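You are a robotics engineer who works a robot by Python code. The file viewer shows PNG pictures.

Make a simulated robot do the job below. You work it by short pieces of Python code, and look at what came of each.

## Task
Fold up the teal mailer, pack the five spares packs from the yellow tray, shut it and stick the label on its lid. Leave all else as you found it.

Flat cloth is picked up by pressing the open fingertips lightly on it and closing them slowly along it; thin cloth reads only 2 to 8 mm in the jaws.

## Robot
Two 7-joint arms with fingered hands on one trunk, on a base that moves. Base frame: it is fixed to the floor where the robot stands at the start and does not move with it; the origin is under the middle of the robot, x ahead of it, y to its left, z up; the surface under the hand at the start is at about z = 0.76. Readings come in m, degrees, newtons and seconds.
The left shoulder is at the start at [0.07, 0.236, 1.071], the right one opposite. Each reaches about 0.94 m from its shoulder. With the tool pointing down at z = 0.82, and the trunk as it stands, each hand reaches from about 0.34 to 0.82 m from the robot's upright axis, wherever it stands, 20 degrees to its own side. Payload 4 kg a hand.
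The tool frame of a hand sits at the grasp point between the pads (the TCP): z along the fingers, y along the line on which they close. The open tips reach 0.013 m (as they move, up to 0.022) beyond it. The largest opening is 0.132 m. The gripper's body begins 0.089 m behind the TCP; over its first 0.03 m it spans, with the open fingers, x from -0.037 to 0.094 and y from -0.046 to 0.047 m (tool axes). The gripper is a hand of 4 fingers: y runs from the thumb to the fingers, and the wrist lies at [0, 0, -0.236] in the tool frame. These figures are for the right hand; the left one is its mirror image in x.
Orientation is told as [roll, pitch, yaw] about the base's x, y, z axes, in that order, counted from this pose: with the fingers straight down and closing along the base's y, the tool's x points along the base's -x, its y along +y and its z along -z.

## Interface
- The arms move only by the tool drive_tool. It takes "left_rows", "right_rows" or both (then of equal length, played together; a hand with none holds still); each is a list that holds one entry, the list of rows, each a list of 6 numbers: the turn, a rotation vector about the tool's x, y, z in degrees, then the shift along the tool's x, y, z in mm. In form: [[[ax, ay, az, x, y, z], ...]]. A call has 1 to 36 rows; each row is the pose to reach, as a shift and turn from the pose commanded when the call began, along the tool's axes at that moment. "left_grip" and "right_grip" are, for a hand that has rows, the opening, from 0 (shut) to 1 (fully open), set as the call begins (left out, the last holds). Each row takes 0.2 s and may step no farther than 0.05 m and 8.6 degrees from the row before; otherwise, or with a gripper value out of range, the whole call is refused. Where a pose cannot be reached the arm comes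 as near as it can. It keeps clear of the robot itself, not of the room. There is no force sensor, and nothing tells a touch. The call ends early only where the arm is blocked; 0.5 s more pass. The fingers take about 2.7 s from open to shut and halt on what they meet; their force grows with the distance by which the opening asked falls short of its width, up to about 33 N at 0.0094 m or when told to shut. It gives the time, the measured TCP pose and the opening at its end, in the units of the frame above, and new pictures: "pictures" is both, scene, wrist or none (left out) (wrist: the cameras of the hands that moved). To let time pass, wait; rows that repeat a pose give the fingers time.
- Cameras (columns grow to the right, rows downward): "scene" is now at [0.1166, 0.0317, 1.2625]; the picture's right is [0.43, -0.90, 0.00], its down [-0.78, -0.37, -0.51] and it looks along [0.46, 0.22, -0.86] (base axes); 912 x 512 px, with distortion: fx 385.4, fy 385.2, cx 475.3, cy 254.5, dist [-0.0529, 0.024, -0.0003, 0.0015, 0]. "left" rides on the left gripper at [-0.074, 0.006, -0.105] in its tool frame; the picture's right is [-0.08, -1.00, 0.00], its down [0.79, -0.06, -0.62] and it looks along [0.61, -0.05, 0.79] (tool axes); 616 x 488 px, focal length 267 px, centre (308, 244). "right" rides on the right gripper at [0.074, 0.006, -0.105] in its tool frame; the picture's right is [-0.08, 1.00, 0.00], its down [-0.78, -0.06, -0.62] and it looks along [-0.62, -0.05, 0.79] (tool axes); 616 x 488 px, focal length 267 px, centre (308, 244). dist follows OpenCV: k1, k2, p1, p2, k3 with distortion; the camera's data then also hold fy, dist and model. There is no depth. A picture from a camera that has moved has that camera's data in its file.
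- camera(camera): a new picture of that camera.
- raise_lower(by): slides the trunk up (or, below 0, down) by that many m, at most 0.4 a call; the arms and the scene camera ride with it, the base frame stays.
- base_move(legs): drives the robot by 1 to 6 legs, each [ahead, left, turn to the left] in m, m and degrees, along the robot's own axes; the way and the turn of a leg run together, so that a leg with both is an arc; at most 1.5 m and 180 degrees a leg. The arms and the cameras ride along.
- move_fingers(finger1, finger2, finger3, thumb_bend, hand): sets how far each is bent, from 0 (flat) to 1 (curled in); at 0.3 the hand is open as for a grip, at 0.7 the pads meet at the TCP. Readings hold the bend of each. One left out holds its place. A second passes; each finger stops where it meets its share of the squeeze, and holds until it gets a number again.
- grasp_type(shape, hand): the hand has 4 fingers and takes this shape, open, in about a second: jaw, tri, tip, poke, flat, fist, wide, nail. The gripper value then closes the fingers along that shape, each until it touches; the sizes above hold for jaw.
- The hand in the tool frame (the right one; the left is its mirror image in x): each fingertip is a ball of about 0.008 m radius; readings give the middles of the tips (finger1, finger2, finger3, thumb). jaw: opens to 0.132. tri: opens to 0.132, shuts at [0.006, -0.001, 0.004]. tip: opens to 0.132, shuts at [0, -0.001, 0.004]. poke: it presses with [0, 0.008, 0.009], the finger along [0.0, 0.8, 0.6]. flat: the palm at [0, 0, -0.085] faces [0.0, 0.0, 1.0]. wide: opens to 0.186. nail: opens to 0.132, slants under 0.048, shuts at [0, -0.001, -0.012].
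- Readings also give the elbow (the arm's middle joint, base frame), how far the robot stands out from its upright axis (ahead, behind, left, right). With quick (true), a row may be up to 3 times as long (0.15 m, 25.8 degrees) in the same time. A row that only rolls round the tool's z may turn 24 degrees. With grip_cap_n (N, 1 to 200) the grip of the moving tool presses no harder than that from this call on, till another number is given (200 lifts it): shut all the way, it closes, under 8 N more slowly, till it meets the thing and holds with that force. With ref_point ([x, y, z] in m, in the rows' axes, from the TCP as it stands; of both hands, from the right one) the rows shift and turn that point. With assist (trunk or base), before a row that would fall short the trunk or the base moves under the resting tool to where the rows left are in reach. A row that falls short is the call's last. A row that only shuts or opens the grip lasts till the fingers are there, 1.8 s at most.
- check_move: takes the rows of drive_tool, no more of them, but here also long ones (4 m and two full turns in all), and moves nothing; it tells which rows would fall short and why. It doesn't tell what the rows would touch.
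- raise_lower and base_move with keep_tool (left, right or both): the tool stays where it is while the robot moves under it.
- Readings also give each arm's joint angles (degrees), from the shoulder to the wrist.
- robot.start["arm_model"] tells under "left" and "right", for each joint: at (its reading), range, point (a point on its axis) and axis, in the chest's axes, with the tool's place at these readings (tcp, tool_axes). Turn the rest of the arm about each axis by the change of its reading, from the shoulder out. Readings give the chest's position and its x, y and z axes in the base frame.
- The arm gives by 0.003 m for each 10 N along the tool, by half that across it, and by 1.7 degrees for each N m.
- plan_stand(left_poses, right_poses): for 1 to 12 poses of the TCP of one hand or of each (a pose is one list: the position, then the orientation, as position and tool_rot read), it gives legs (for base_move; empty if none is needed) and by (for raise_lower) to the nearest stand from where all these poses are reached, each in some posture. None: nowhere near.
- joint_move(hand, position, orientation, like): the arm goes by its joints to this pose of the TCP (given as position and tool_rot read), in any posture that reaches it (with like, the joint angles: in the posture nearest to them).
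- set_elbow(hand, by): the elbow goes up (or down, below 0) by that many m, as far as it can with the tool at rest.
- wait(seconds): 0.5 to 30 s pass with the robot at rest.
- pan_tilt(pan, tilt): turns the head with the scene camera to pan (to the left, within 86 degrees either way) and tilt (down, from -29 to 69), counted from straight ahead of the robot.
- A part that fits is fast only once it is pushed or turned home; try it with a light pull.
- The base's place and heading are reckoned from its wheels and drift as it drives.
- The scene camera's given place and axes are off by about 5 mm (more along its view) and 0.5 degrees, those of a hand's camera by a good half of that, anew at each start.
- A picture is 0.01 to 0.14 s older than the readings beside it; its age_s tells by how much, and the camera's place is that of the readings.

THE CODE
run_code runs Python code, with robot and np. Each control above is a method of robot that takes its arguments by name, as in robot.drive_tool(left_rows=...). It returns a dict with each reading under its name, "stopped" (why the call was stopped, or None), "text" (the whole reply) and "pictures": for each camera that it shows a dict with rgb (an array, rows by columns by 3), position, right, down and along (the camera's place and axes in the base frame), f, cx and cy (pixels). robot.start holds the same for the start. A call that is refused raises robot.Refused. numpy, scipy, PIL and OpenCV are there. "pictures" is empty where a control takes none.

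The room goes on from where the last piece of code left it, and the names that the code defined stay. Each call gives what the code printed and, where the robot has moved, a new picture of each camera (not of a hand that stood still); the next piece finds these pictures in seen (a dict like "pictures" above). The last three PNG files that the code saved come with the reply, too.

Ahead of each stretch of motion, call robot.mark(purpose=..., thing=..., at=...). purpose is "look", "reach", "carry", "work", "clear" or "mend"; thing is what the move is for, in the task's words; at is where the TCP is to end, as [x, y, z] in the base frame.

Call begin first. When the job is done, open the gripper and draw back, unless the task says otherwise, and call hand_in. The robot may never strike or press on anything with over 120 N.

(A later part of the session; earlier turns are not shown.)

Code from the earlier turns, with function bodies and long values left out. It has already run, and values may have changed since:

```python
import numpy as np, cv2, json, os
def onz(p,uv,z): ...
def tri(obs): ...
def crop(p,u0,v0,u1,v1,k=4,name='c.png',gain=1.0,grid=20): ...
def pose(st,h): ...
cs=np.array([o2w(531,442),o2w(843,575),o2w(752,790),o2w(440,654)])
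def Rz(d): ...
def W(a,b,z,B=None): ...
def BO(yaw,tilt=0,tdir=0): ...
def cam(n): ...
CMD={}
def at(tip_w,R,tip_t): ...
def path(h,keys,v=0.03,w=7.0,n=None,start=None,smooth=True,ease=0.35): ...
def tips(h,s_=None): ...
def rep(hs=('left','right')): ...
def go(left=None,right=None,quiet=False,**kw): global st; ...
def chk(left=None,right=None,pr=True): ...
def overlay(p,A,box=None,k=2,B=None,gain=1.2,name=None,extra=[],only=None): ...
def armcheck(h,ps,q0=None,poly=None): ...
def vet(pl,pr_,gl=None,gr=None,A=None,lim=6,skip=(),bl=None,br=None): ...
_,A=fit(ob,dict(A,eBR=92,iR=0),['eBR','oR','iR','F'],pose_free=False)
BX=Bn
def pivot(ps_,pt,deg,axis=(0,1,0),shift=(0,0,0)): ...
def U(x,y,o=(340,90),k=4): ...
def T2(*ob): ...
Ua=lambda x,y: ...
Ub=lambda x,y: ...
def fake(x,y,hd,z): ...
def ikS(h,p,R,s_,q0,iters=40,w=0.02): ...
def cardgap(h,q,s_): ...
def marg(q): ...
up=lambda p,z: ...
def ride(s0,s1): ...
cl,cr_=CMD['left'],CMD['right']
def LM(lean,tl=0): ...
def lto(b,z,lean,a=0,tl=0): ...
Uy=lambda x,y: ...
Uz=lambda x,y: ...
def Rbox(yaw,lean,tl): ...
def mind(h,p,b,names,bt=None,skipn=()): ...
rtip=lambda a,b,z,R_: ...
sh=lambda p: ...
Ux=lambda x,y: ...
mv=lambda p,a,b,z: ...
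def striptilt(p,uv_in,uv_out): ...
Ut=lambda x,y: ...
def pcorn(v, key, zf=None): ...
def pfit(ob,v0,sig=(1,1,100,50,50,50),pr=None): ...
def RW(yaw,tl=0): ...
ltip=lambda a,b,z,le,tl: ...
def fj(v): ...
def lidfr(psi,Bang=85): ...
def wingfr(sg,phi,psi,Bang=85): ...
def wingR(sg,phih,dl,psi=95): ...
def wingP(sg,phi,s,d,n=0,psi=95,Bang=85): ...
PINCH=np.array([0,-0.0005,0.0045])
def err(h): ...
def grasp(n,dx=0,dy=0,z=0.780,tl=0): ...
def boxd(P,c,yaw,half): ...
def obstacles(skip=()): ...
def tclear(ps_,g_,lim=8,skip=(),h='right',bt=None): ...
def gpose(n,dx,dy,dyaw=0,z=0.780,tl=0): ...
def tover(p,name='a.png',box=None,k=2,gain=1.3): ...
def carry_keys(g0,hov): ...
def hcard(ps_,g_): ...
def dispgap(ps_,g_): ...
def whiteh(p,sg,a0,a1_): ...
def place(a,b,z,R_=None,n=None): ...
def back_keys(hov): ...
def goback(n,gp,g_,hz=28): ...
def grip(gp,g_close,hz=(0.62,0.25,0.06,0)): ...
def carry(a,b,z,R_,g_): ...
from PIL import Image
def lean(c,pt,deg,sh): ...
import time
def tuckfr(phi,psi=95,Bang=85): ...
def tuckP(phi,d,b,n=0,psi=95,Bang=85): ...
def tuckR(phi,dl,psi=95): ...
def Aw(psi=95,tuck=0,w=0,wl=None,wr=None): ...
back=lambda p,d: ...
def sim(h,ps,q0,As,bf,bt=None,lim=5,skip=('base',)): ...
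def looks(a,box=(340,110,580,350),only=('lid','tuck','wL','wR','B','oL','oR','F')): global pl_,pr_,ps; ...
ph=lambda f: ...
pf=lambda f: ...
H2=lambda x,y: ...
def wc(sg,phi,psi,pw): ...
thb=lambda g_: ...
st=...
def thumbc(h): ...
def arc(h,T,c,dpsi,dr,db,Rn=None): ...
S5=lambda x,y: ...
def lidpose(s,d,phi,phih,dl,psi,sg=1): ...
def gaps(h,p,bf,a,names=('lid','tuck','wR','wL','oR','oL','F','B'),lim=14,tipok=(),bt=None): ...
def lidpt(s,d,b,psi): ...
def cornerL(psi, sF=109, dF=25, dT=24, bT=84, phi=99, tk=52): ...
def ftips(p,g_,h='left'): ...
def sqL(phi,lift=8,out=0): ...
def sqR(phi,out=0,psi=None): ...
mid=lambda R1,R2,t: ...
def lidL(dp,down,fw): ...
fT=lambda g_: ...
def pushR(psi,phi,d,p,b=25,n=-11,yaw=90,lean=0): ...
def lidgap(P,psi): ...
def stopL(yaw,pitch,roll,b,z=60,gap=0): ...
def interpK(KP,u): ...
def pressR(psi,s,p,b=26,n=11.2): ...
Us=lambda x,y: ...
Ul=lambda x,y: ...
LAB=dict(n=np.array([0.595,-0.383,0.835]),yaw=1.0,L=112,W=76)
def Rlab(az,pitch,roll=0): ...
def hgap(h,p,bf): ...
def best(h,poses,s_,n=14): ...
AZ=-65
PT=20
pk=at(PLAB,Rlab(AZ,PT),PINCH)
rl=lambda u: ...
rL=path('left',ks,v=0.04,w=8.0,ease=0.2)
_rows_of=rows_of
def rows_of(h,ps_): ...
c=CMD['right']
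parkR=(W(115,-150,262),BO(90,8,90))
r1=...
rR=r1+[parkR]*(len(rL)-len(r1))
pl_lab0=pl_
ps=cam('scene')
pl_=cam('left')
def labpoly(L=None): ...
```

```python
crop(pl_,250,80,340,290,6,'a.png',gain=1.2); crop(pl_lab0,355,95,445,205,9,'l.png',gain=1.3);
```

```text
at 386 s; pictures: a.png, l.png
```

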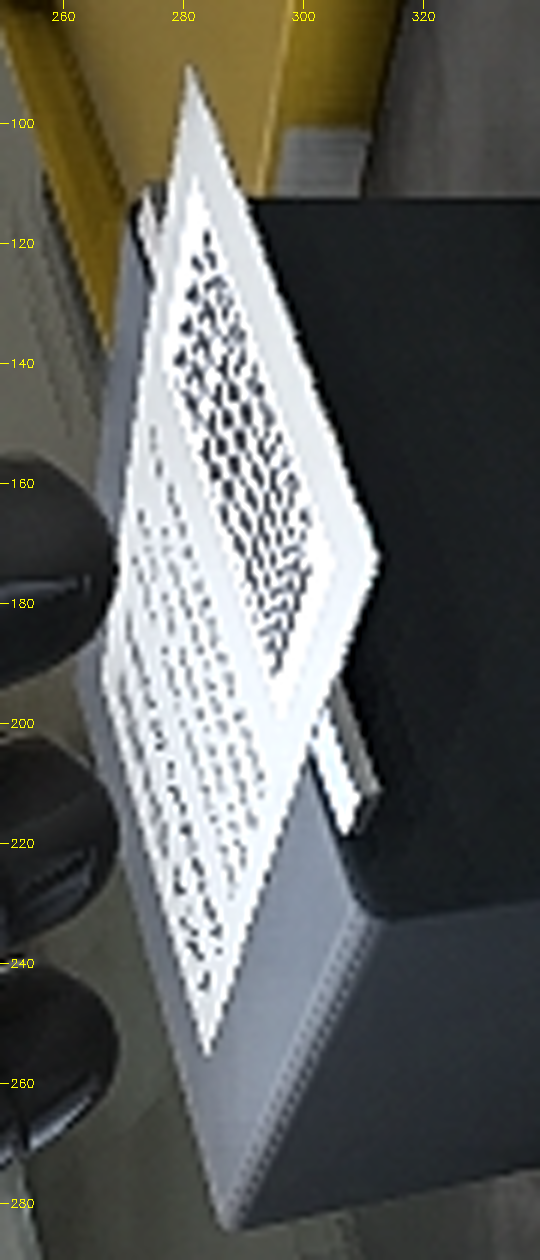

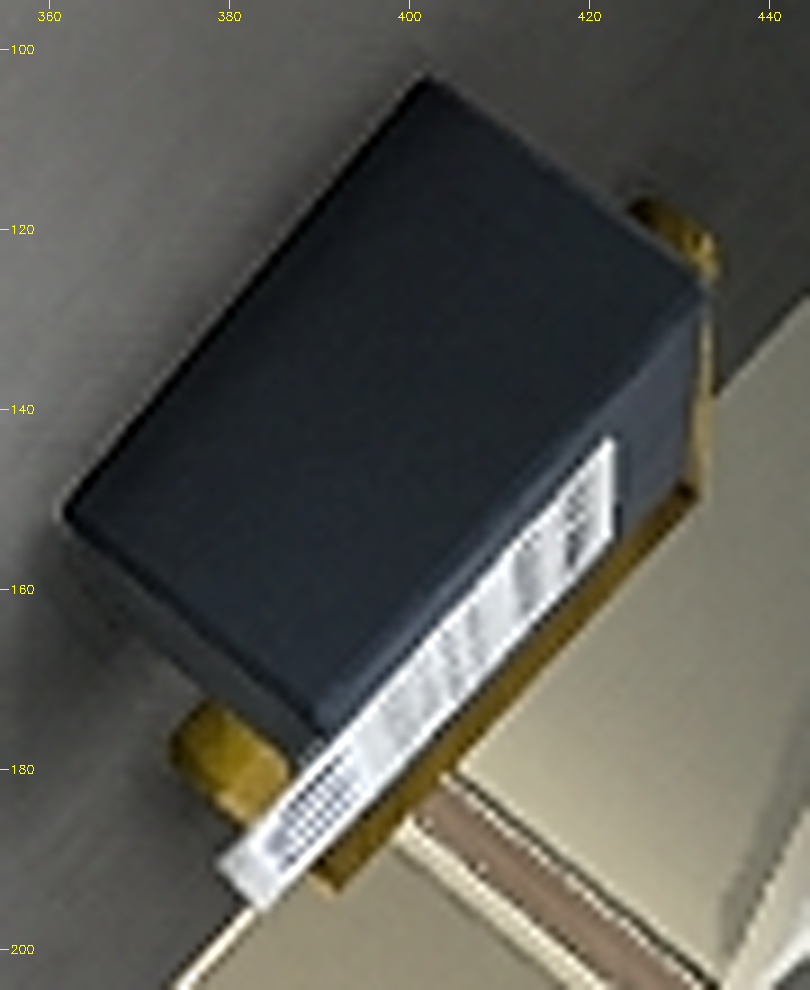

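```python
Ua=lambda x,y:U(x,y,(250,80),6); Ub=lambda x,y:U(x,y,(355,95),9)
LC={}
for nm,a_,b_ in (('nl',(380,556),(217,866)),('nr',(190,62),(262,912)),('fl',(209,1056),(612,436)),('fr',(102,680),(617,538))):
    X,res=tri([(pl_,Ua(*a_)),(pl_lab0,Ub(*b_))]); LC[nm]=X; print(nm,np.round(X,4),res)
print('bar top front-left',onz(pl_,Ua(362,800),0.8352),'bar top back-left',onz(pl_,Ua(345,838),0.8352),'front right',onz(pl_,Ua(145,185),0.8352))
print(pose(st,'left')[0],err('left'),pk[0])
```

```text
nl [ 0.5927 -0.3421  0.8354] [array([ 1.4, -0.2]), array([0.4, 0.2])]
nr [ 0.5943 -0.4179  0.8352] [array([ 1.4, -0.1]), array([0.4, 0.2])]
fl [ 0.7055 -0.3411  0.8363] [array([ 0.8, -0.1]), array([0.3, 0.2])]
fr [ 0.708  -0.4166  0.8368] [array([ 0.4, -0. ]), array([0.1, 0.1])]
bar top front-left [ 0.6188 -0.3311  0.8352] bar top back-left [ 0.627  -0.3314  0.8352] front right [ 0.6216 -0.4324  0.8352]
[ 0.5823 -0.3038  0.8516] [ 0.0051 -0.0023  0.0004] [ 0.6018 -0.3543  0.836 ]
at 386 s; pictures: none, as the robot has not moved
```

```python
LAB.update(n=(LC['nl']+LC['nr'])/2,L=113.5,W=76,yaw=1.0)
PLAB=np.array([0.6048,-0.3595,0.8352]); pk=at(PLAB,Rlab(AZ,PT),PINCH); e=err('left'); tg=(pk[0]-e,pk[1])
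r=path('left',[up(back(tg,25),-2.5),tg],n=5,ease=0.8)
print([hgap('left',(p[0]+e,p[1]),0.58) for p in r[-2:]]); chk(r,None)
go(r,None,grip_cap_n=18); time.sleep(0.3)
pl_=cam('left'); overlay(pl_,None,(200,60,440,330),4,name='l.png',extra=[labpoly()]); print(pose(st,'left')[0]-pk[0], np.round(tips('left'),4))
```

```text
[{'card': ('cam', 30), 'table': ('th.1', 33), 'disp': ('th.2', 17)}, {'card': ('cam', 30), 'table': ('th.1', 32), 'disp': ('th.2', 14)}]
CHECK 5 0 every row is in reach
t 387.3 stopped None trunk 1.2981
left tcp(box) [-106.8 -352.9   74.4] err mm [ 2.8 -4.7  0.6] deg [ 0.1  0.3 -0.1] w 0.0396 bend [0.58, 0.58, 0.58, 0.58]
   tips [[-132.4, -360.9, 97.7], [-109.8, -366.2, 97.9], [-87.9, -372.2, 99.1], [-104.7, -346.3, 44.8]] q [35.7, -9.1, -62.1, 52.7, -45.1, 6.9, 12.0]
[-0.0001  0.0003  0.0002] [[ 0.5878 -0.3776  0.8607]
 [ 0.6089 -0.3679  0.8609]
 [ 0.6298 -0.359   0.8621]
 [ 0.6006 -0.3491  0.8078]]
at 387 s; pictures: scene, left, l.png
```

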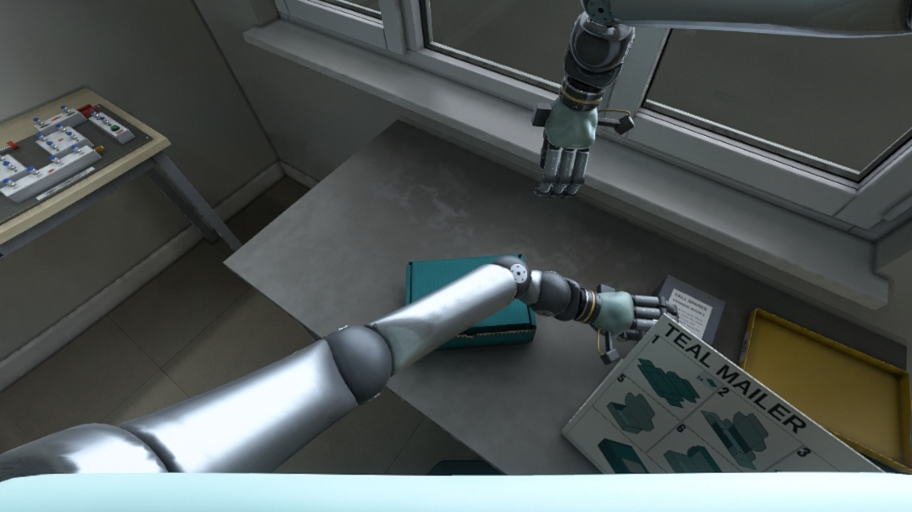

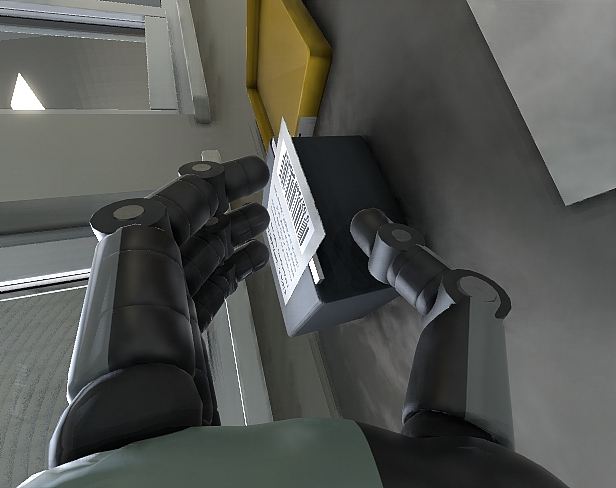

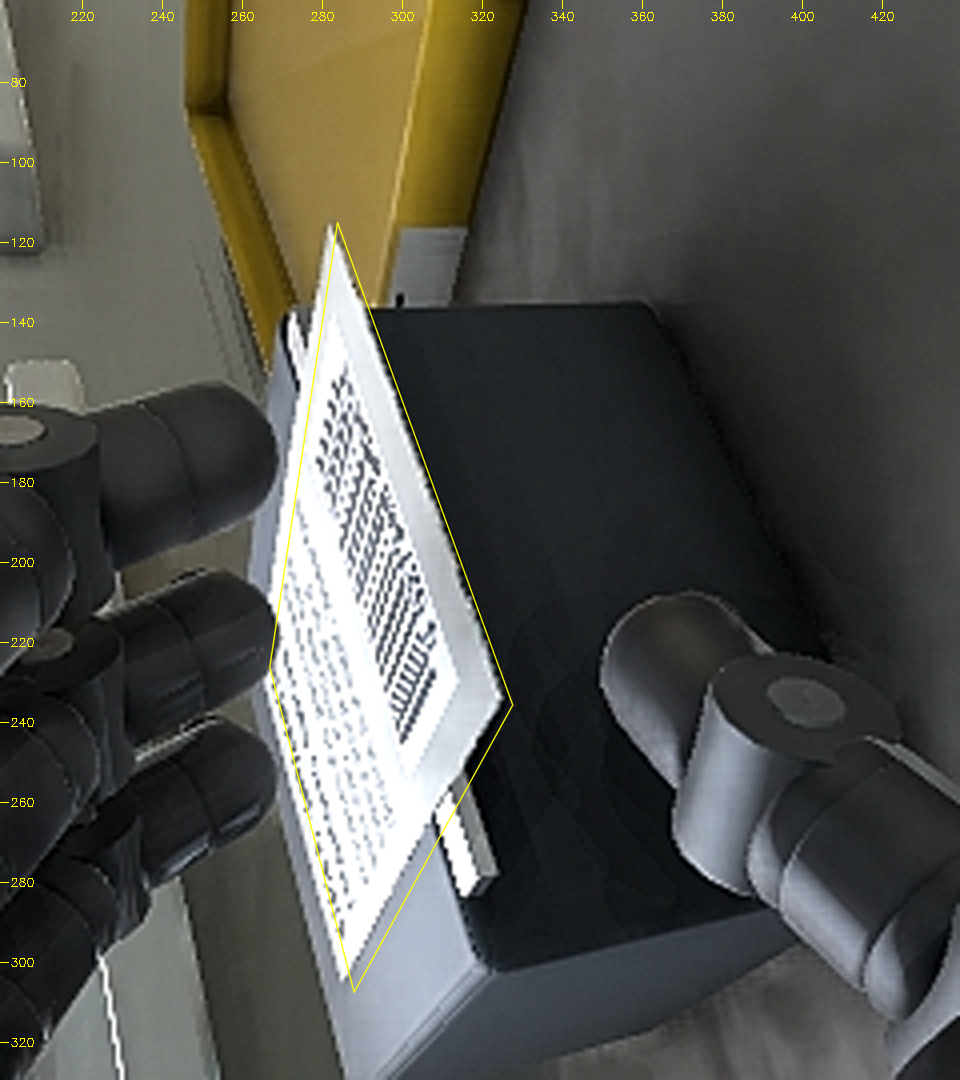

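```python
import inspect
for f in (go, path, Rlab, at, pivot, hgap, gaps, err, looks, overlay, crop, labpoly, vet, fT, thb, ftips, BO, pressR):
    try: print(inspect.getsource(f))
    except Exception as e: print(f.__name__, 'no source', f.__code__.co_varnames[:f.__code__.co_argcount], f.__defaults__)
print(PINCH, PLAB, LAB, BX)
rep(st)
cl=cam('left'); cs=cam('scene')
from PIL import Image
Image.fromarray(cl['rgb']).resize((1232,976)).save('l.png'); Image.fromarray(cs['rgb']).resize((1824,1024)).save('a.png')
```

```text
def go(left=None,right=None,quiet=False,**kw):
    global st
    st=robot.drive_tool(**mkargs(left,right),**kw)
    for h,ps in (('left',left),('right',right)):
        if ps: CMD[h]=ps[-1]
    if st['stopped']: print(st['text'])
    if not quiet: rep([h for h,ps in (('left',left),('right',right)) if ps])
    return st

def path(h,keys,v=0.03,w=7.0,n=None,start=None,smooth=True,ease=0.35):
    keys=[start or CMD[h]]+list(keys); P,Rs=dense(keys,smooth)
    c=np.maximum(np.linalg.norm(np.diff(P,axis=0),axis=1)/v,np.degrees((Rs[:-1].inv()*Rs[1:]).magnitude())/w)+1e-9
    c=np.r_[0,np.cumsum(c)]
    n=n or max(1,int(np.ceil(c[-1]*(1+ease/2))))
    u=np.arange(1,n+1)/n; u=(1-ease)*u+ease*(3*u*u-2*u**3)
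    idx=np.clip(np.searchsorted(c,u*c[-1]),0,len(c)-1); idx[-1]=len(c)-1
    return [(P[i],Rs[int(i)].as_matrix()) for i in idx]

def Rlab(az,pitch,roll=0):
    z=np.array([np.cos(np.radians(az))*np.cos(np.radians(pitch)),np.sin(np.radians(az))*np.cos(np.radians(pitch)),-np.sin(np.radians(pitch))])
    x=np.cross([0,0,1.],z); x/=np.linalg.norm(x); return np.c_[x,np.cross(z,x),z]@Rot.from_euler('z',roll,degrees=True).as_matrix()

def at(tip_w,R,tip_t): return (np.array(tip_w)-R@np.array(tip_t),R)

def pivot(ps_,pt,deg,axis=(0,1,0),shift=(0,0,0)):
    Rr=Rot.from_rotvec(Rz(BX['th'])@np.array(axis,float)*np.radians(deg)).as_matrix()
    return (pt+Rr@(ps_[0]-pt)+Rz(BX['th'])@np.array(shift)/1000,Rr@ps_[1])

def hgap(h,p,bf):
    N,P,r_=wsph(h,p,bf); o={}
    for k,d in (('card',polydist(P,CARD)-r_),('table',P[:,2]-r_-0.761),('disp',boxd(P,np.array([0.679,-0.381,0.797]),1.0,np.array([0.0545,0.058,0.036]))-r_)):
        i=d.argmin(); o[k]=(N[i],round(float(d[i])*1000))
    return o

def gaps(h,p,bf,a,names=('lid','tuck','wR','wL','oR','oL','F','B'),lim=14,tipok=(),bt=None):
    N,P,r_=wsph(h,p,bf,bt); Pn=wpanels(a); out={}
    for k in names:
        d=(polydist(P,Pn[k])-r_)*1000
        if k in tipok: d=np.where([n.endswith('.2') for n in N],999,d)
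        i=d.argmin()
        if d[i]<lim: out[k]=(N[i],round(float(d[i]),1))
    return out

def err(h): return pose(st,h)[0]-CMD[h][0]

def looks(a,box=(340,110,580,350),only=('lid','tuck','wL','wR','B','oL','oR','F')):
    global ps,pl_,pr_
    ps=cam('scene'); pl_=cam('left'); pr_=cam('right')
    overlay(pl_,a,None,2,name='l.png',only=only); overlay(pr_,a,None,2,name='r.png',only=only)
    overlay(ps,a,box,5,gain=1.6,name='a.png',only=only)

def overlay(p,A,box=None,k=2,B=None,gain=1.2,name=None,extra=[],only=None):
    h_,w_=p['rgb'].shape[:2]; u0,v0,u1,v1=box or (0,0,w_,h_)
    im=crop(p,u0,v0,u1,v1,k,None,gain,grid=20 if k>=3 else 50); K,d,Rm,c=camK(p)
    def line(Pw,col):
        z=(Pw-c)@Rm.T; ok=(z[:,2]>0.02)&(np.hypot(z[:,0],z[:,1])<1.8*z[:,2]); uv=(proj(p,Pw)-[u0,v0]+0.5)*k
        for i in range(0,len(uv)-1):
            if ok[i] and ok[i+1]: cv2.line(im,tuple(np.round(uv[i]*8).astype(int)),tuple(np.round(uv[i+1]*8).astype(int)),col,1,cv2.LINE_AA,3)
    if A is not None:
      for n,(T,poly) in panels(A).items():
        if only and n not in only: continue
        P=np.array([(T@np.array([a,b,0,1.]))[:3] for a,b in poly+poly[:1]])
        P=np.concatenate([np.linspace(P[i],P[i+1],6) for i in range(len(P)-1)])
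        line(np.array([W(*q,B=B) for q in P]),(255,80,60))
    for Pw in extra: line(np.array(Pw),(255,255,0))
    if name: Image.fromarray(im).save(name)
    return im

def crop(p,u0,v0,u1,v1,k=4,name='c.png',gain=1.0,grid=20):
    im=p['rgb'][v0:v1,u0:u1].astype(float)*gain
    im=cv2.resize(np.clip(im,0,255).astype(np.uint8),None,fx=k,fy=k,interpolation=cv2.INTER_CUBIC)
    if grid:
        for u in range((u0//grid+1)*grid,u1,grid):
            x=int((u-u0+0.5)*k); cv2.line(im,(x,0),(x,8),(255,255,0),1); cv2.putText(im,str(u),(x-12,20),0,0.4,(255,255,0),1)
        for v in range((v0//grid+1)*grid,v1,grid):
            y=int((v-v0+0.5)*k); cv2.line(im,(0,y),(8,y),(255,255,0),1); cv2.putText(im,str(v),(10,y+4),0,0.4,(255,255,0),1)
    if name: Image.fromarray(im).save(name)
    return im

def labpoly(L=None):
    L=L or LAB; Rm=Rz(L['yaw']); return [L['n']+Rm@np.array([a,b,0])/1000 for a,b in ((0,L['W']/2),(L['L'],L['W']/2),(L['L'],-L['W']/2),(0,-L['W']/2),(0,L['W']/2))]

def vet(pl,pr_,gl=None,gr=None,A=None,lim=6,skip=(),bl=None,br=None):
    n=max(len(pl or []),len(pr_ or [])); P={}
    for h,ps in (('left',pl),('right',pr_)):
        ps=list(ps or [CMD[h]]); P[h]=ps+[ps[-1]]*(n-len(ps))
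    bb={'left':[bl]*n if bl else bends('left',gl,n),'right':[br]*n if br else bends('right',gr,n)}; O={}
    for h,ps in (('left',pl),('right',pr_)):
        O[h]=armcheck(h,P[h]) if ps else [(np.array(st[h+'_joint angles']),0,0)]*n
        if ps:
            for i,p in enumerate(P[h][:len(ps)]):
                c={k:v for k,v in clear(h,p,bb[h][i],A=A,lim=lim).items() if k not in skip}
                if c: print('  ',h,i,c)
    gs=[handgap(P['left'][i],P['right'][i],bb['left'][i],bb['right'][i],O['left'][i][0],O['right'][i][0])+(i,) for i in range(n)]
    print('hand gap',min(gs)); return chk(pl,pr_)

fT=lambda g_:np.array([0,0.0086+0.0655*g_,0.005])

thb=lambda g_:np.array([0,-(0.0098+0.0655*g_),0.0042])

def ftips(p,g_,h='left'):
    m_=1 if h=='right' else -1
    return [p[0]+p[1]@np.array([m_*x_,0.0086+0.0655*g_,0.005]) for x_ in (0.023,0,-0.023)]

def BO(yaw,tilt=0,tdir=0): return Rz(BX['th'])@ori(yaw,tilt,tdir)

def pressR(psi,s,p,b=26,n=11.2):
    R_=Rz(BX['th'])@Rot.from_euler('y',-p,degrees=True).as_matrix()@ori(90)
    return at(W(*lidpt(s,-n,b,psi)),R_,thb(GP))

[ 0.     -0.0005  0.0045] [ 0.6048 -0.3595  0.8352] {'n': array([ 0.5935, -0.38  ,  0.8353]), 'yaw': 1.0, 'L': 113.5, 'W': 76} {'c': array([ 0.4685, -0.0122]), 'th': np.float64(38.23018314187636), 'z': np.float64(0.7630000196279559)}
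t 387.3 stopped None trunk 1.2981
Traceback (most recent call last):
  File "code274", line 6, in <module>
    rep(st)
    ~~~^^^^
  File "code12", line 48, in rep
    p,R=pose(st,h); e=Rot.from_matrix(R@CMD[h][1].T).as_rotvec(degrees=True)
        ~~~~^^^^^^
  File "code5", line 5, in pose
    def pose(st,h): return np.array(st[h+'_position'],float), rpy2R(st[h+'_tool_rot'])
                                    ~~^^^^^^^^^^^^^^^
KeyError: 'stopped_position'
at 387 s; pictures: none, as the robot has not moved
```

```python
rep(['left','right'])
cl=cam('left'); cs=cam('scene'); cr=cam('right')
overlay(cl,None,None,2,name='l.png',extra=[labpoly()],gain=1.0)
overlay(cs,None,None,2,name='a.png',extra=[labpoly()],gain=1.2)
overlay(cr,None,None,2,name='r.png',extra=[labpoly()],gain=1.0)
print(st['text'])
```

```text
t 387.3 stopped None trunk 1.2981
left tcp(box) [-106.8 -352.9   74.4] err mm [ 2.8 -4.7  0.6] deg [ 0.1  0.3 -0.1] w 0.0396 bend [0.58, 0.58, 0.58, 0.58]
   tips [[-132.4, -360.9, 97.7], [-109.8, -366.2, 97.9], [-87.9, -372.2, 99.1], [-104.7, -346.3, 44.8]] q [35.7, -9.1, -62.1, 52.7, -45.1, 6.9, 12.0]
right tcp(box) [ 116.5 -150.8  261.3] err mm [ 1.5 -0.8 -0.7] deg [-0.1  0.4  0. ] w 0.0528 bend [0.54, 0.54, 0.54, 0.54]
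   tips [[81.4, -173.3, 253.4], [82.0, -150.0, 256.3], [82.4, -127.4, 260.0], [152.4, -150.2, 257.1]] q [111.8, 21.3, -122.0, 79.8, -63.2, 28.7, -33.5]
time_s: 387.3
left_position: [0.603, -0.3555, 0.8374]
left_tool_rot: [70.0, -0.3, -155.1]
left_gripper_width: 0.0396
left_shape: jaw
left_bend: [0.58, 0.58, 0.58, 0.58]
left_fingertips: [[-0.0232, 0.0265, 0.0049], [0.0, 0.0268, 0.0048], [0.0227, 0.0283, 0.0051], [0.0007, -0.0302, 0.0037]]
left_joint angles: [35.7, -9.1, -62.1, 52.7, -45.1, 6.9, 12.0]
left_elbow: [0.2149, -0.0155, 1.0331]
right_position: [0.6534, -0.0586, 1.0243]
right_tool_rot: [0.4, -7.9, 128.2]
right_gripper_width: 0.0528
right_shape: jaw
right_bend: [0.54, 0.54, 0.54, 0.54]
right_fingertips: [[0.0233, 0.0351, 0.005], [-0.0001, 0.0345, 0.0053], [-0.023, 0.0341, 0.0047], [-0.0001, -0.0359, 0.004]]
right_joint angles: [111.8, 21.3, -122.0, 79.8, -63.2, 28.7, -33.5]
right_elbow: [0.5791, -0.3592, 1.4061]
left joints allow a turn about the tool's z of: [260.0, -30.0]
trunk travel left (down, up): [-0.777, 0.163]
robot x, y, heading: [0.0687, -0.3027, 34.6]
stands out: [0.692, 0.288, 0.3, 0.423]
chest position: [0.0753, -0.3013, 1.2981]
chest axes: [[0.8224, 0.5688, -0.0039], [-0.5688, 0.8224, 0.0013], [0.0039, 0.0012, 1.0]]
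head pan, tilt: [0.0, 55.1]
at 387 s; pictures: l.png, a.png, r.png
```

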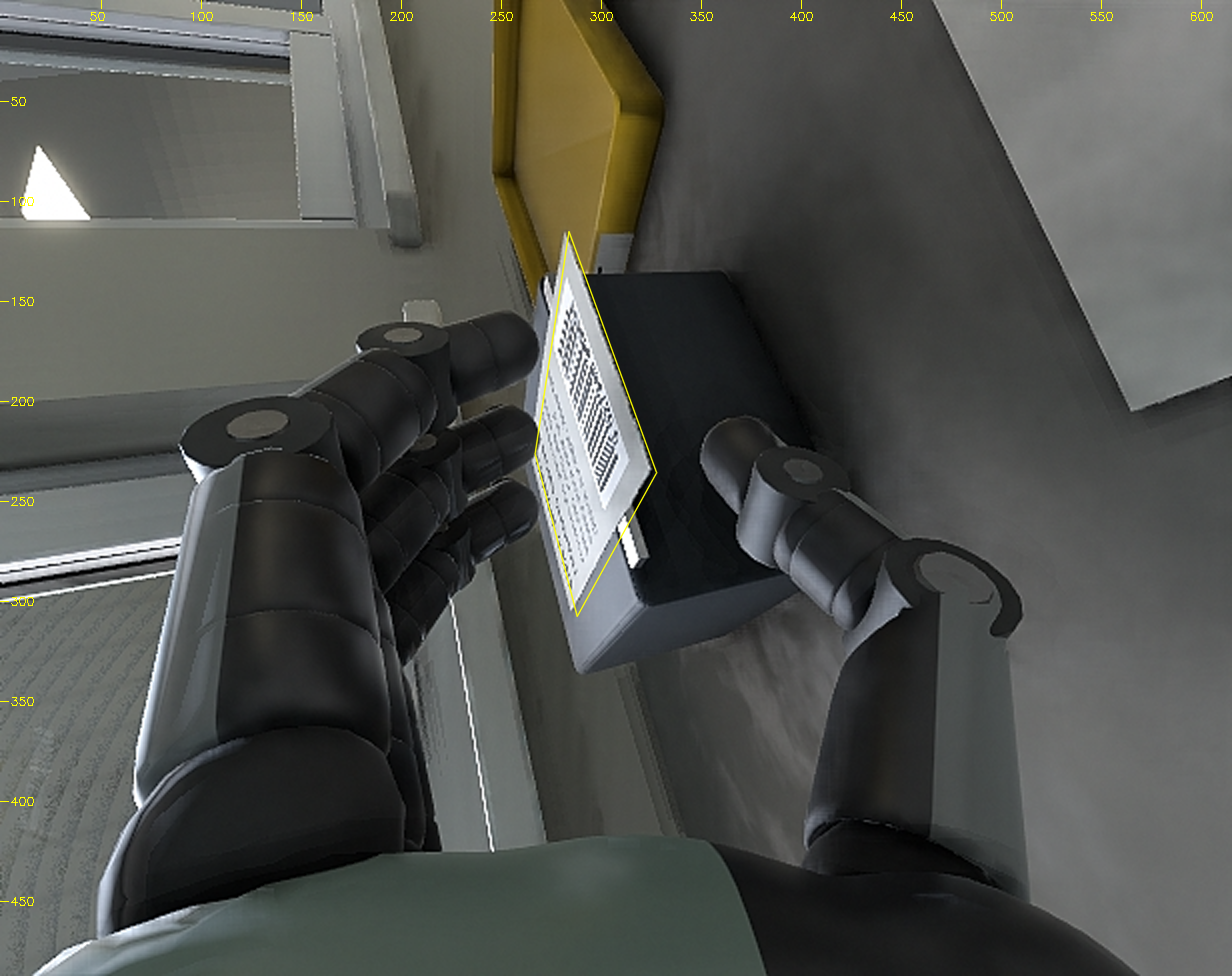

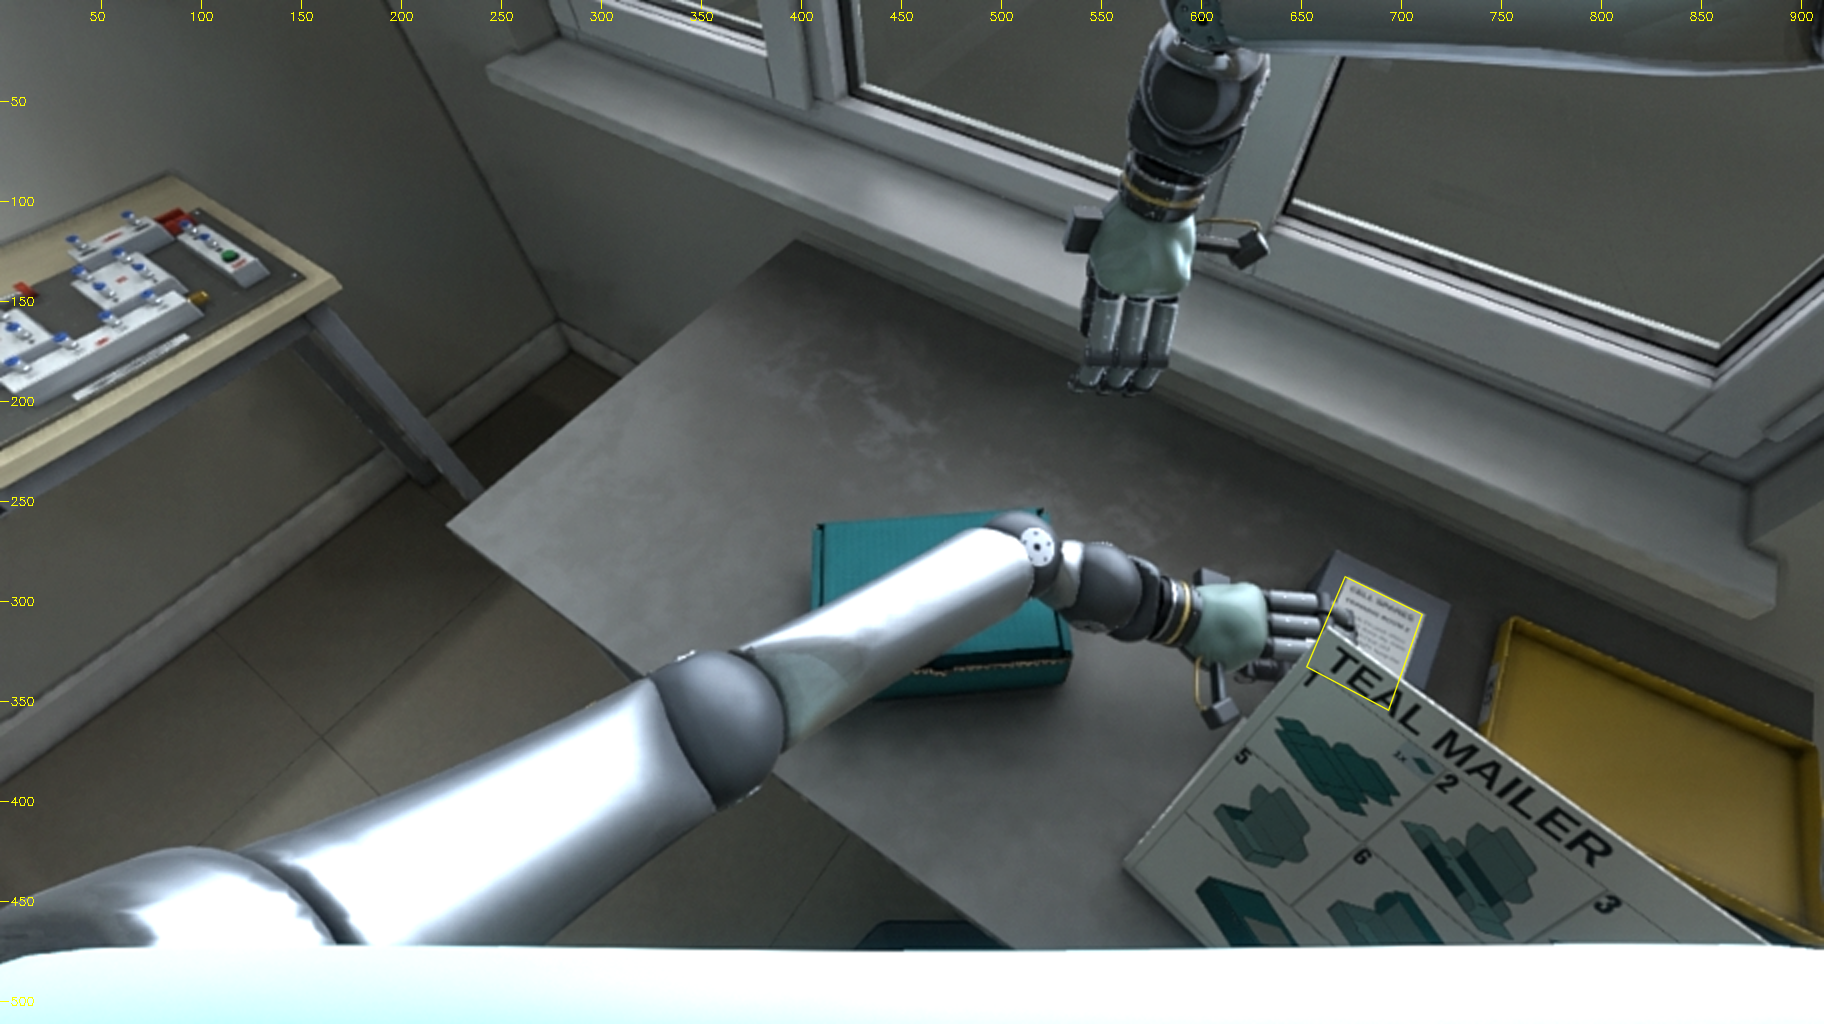

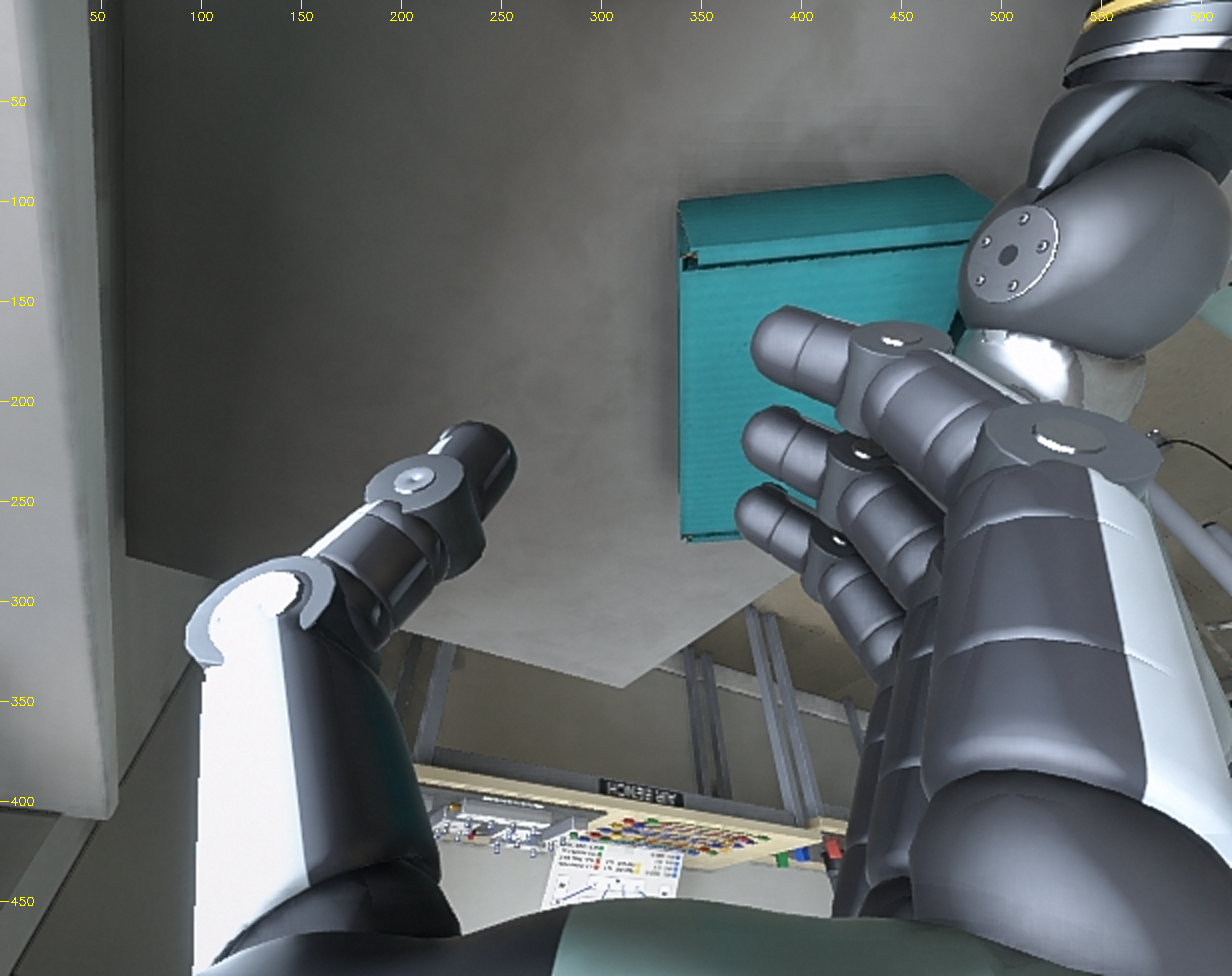

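```python
robot.mark(purpose='reach',thing='label',at=[float(x) for x in np.round(pose(st,'left')[0],3)])
st=robot.move_fingers(hand='left',finger2=0.76,thumb_bend=0.76)
rep(['left']); print(st['left_fingertips'],st['left_bend'],st['stopped'])
cl=cam('left'); cs=cam('scene')
overlay(cl,None,(180,80,440,360),4,name='l.png',extra=[labpoly()],gain=1.2)
overlay(cs,None,(580,240,780,400),6,name='a.png',extra=[labpoly()],gain=1.3)
```

```text
t 388.6 stopped None trunk 1.2981
left tcp(box) [-106.4 -350.7   74. ] err mm [ 3.2 -2.5  0.2] deg [-0.1  0.2  0. ] w 0.0234 bend [0.58, 0.7, 0.58, 0.74]
   tips [[-132.0, -358.7, 97.3], [-107.5, -356.5, 83.5], [-87.5, -370.0, 98.8], [-105.8, -350.6, 71.0]] q [35.7, -9.0, -62.1, 52.9, -45.1, 6.8, 12.1]
[[-0.0232, 0.0265, 0.0049], [0.0002, 0.0109, 0.0023], [0.0227, 0.0283, 0.0051], [0.0005, -0.0029, 0.0008]] [0.58, 0.7, 0.58, 0.74] None
at 389 s; pictures: scene, left, l.png, a.png
```

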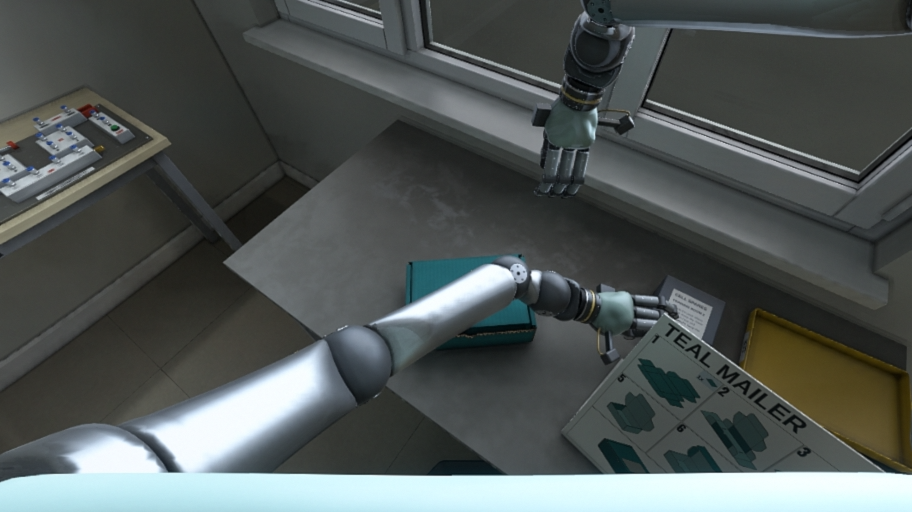

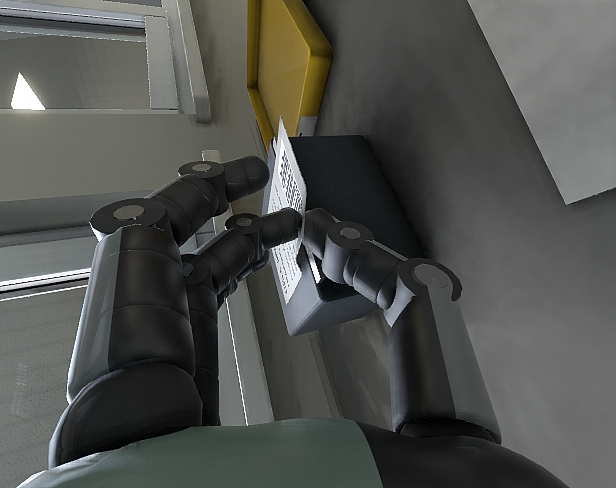

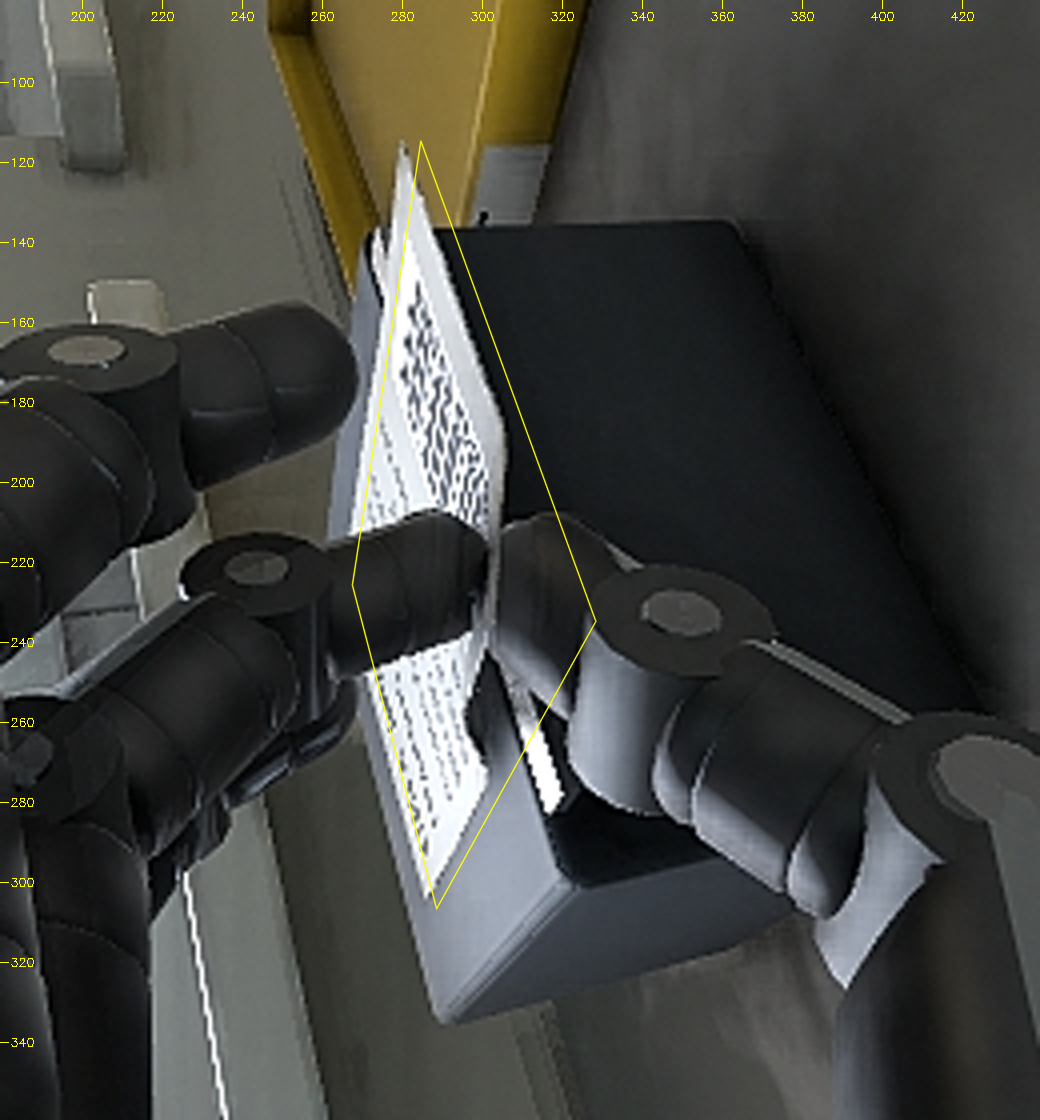

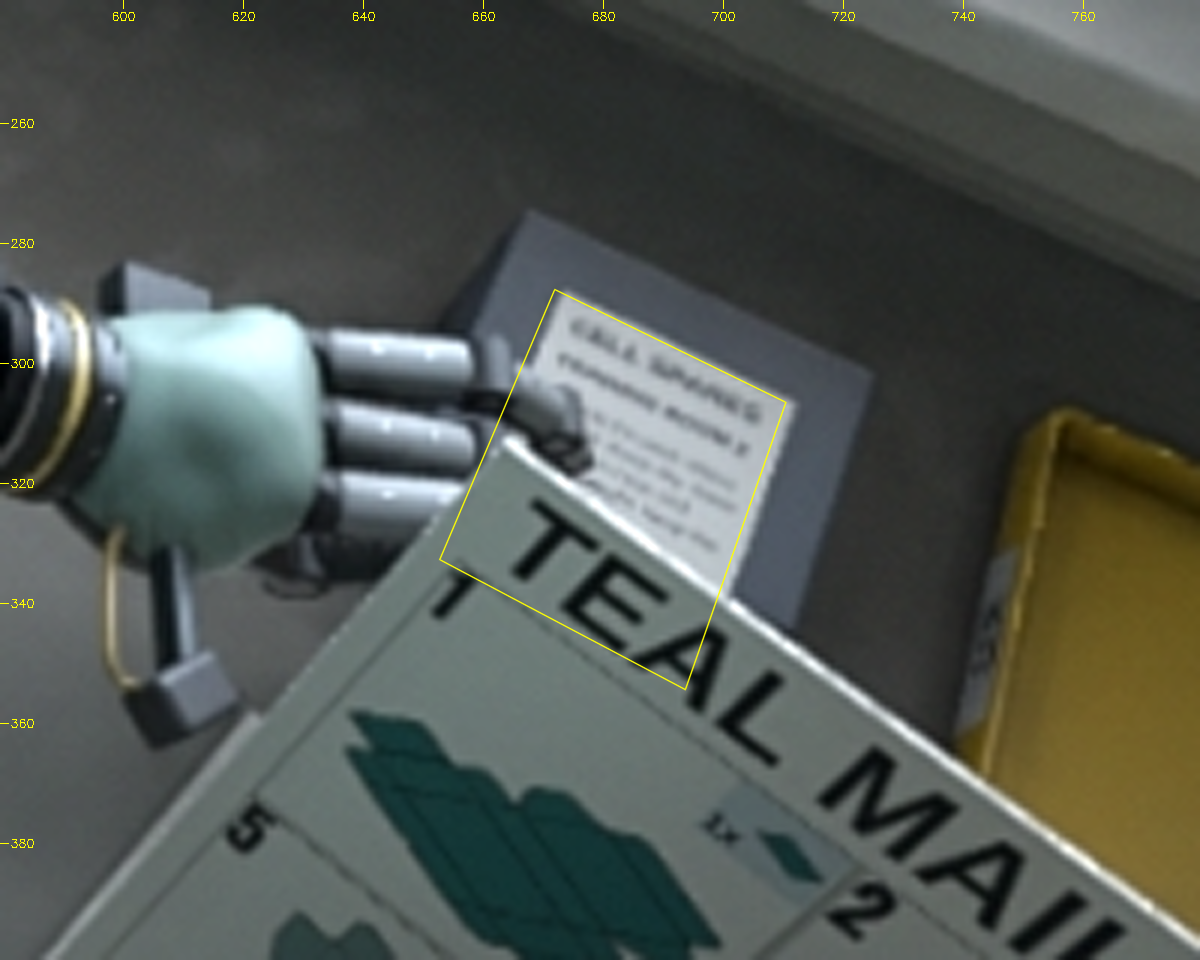

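```python
PIN=np.array([0.0003,0.004,0.0015])
c0=CMD['left']; P0=c0[0]+c0[1]@PIN
def Rslope(az,alpha,sdir):
    # hand plane sloping down by alpha toward azimuth sdir, fingers along azimuth az
    n=np.array([np.sin(np.radians(alpha))*np.cos(np.radians(sdir)),np.sin(np.radians(alpha))*np.sin(np.radians(sdir)),np.cos(np.radians(alpha))])
    d=np.array([np.cos(np.radians(az)),np.sin(np.radians(az)),0.]); d[2]=-(n[:2]@d[:2])/n[2]; d/=np.linalg.norm(d)
    return np.c_[np.cross(n,d),n,d]
print(np.round(Rslope(-65,20,-65)-Rlab(-65,20),4))
Rp=Rslope(-65,18,-5)
def peel(s,th=38):
    t=min(1,s/70)
    return at(P0+np.array([s*(1-np.cos(np.radians(th))),0,s*np.sin(np.radians(th))])/1000,mid(c0[1],Rp,t),PIN)
for s in (0,20,40,60,80,100,120):
    p=peel(s); print(s,np.round(p[0],3),hgap('left',p,0.62),'wrist z',round((p[0]+p[1]@[0,0,-0.236])[2],3))
rl=path('left',[peel(s) for s in (20,40,60,80,100,120)],v=0.008,w=3)
print(len(rl)); print(chk(rl,None)); 
O=armcheck('left',rl); print([np.round(o[0]) for o in O[::3]], [o[1:] for o in O[::3]])
```

```text
[[ 0. -0.  0.]
 [ 0.  0. -0.]
 [ 0. -0. -0.]]
0 [ 0.598 -0.354  0.837] {'card': ('cam', 28), 'table': ('th.1', 35), 'disp': ('f3.2', 14)} wrist z 0.918
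20 [ 0.602 -0.354  0.849] {'card': ('cam', 27), 'table': ('th.0', 45), 'disp': ('th.2', 15)} wrist z 0.918
40 [ 0.606 -0.354  0.861] {'card': ('cam', 26), 'table': ('th.0', 54), 'disp': ('th.2', 13)} wrist z 0.918
60 [ 0.61  -0.354  0.874] {'card': ('cam', 25), 'table': ('th.0', 64), 'disp': ('th.2', 17)} wrist z 0.918
80 [ 0.614 -0.355  0.886] {'card': ('cam', 24), 'table': ('th.0', 75), 'disp': ('th.2', 22)} wrist z 0.924
100 [ 0.618 -0.355  0.898] {'card': ('cam', 22), 'table': ('th.0', 88), 'disp': ('th.1', 28)} wrist z 0.936
120 [ 0.623 -0.355  0.91 ] {'card': ('cam', 21), 'table': ('th.0', 100), 'disp': ('th.1', 37)} wrist z 0.948
13
CHECK 13 0 every row is in reach
every row is in reach
left err 0.000 margins [100.  12.  86.  48.  34. 101. 147.] end [ 35. -11. -53.  53. -50.  11.  25.] arm-obstacle mm 115
[array([ 35.,  -9., -61.,  54., -45.,   7.,  13.]), array([ 35., -10., -59.,  52., -47.,  10.,  16.]), array([ 34., -11., -56.,  50., -49.,  13.,  20.]), array([ 35., -11., -54.,  52., -50.,  13.,  23.]), array([ 35., -11., -53.,  53., -50.,  11.,  25.])] [(np.float64(6.18852678703865e-16), array([ 0.2749,  0.1539, -0.2674])), (np.float64(4.37059171485602e-16), array([ 0.2741,  0.1492, -0.2666])), (np.float64(5.607602569261184e-16), array([ 0.2723,  0.1437, -0.2662])), (np.float64(4.455497957726868e-16), array([ 0.2739,  0.1427, -0.2646])), (np.float64(6.320442146893579e-16), array([ 0.2767,  0.1426, -0.2623]))]
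at 389 s; pictures: scene
```

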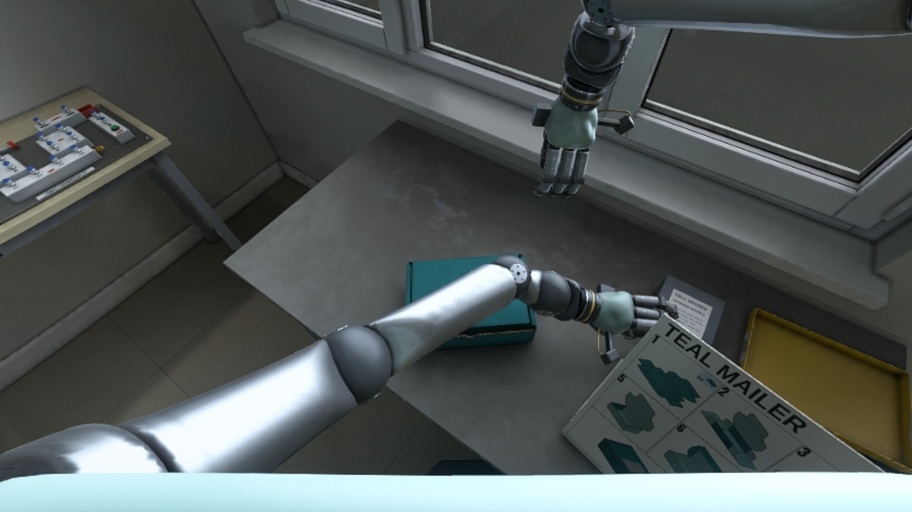

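```python
robot.mark(purpose='work',thing='label',at=[float(x) for x in np.round(peel(110)[0],3)])
rl=path('left',[peel(s) for s in (15,30,45,60)],v=0.007,w=3,ease=0.2)
go(left=rl)
print(st['left_fingertips'],st['left_bend'])
cl=cam('left'); cs=cam('scene')
overlay(cl,None,(180,80,480,400),3,name='l.png',extra=[labpoly()],gain=1.2)
overlay(cs,None,(580,240,780,400),6,name='a.png',extra=[labpoly()],gain=1.3)
```

```text
t 390.9 stopped None trunk 1.2981
left tcp(box) [ -98.1 -358.1  107.3] err mm [ 2.5 -1.7 -3.2] deg [ 0.  -0.   0.4] w 0.0218 bend [0.58, 0.68, 0.58, 0.73]
   tips [[-116.5, -364.8, 137.0], [-95.5, -363.5, 118.0], [-72.2, -373.5, 128.2], [-98.4, -358.1, 105.7]] q [34.7, -11.1, -55.8, 48.8, -48.4, 13.7, 19.5]
[[-0.0232, 0.0265, 0.0049], [0.001, 0.0119, 0.0026], [0.0227, 0.0283, 0.0051], [0.0001, -0.0016, 0.0004]] [0.58, 0.68, 0.58, 0.73]
at 391 s; pictures: scene, left, l.png, a.png
```

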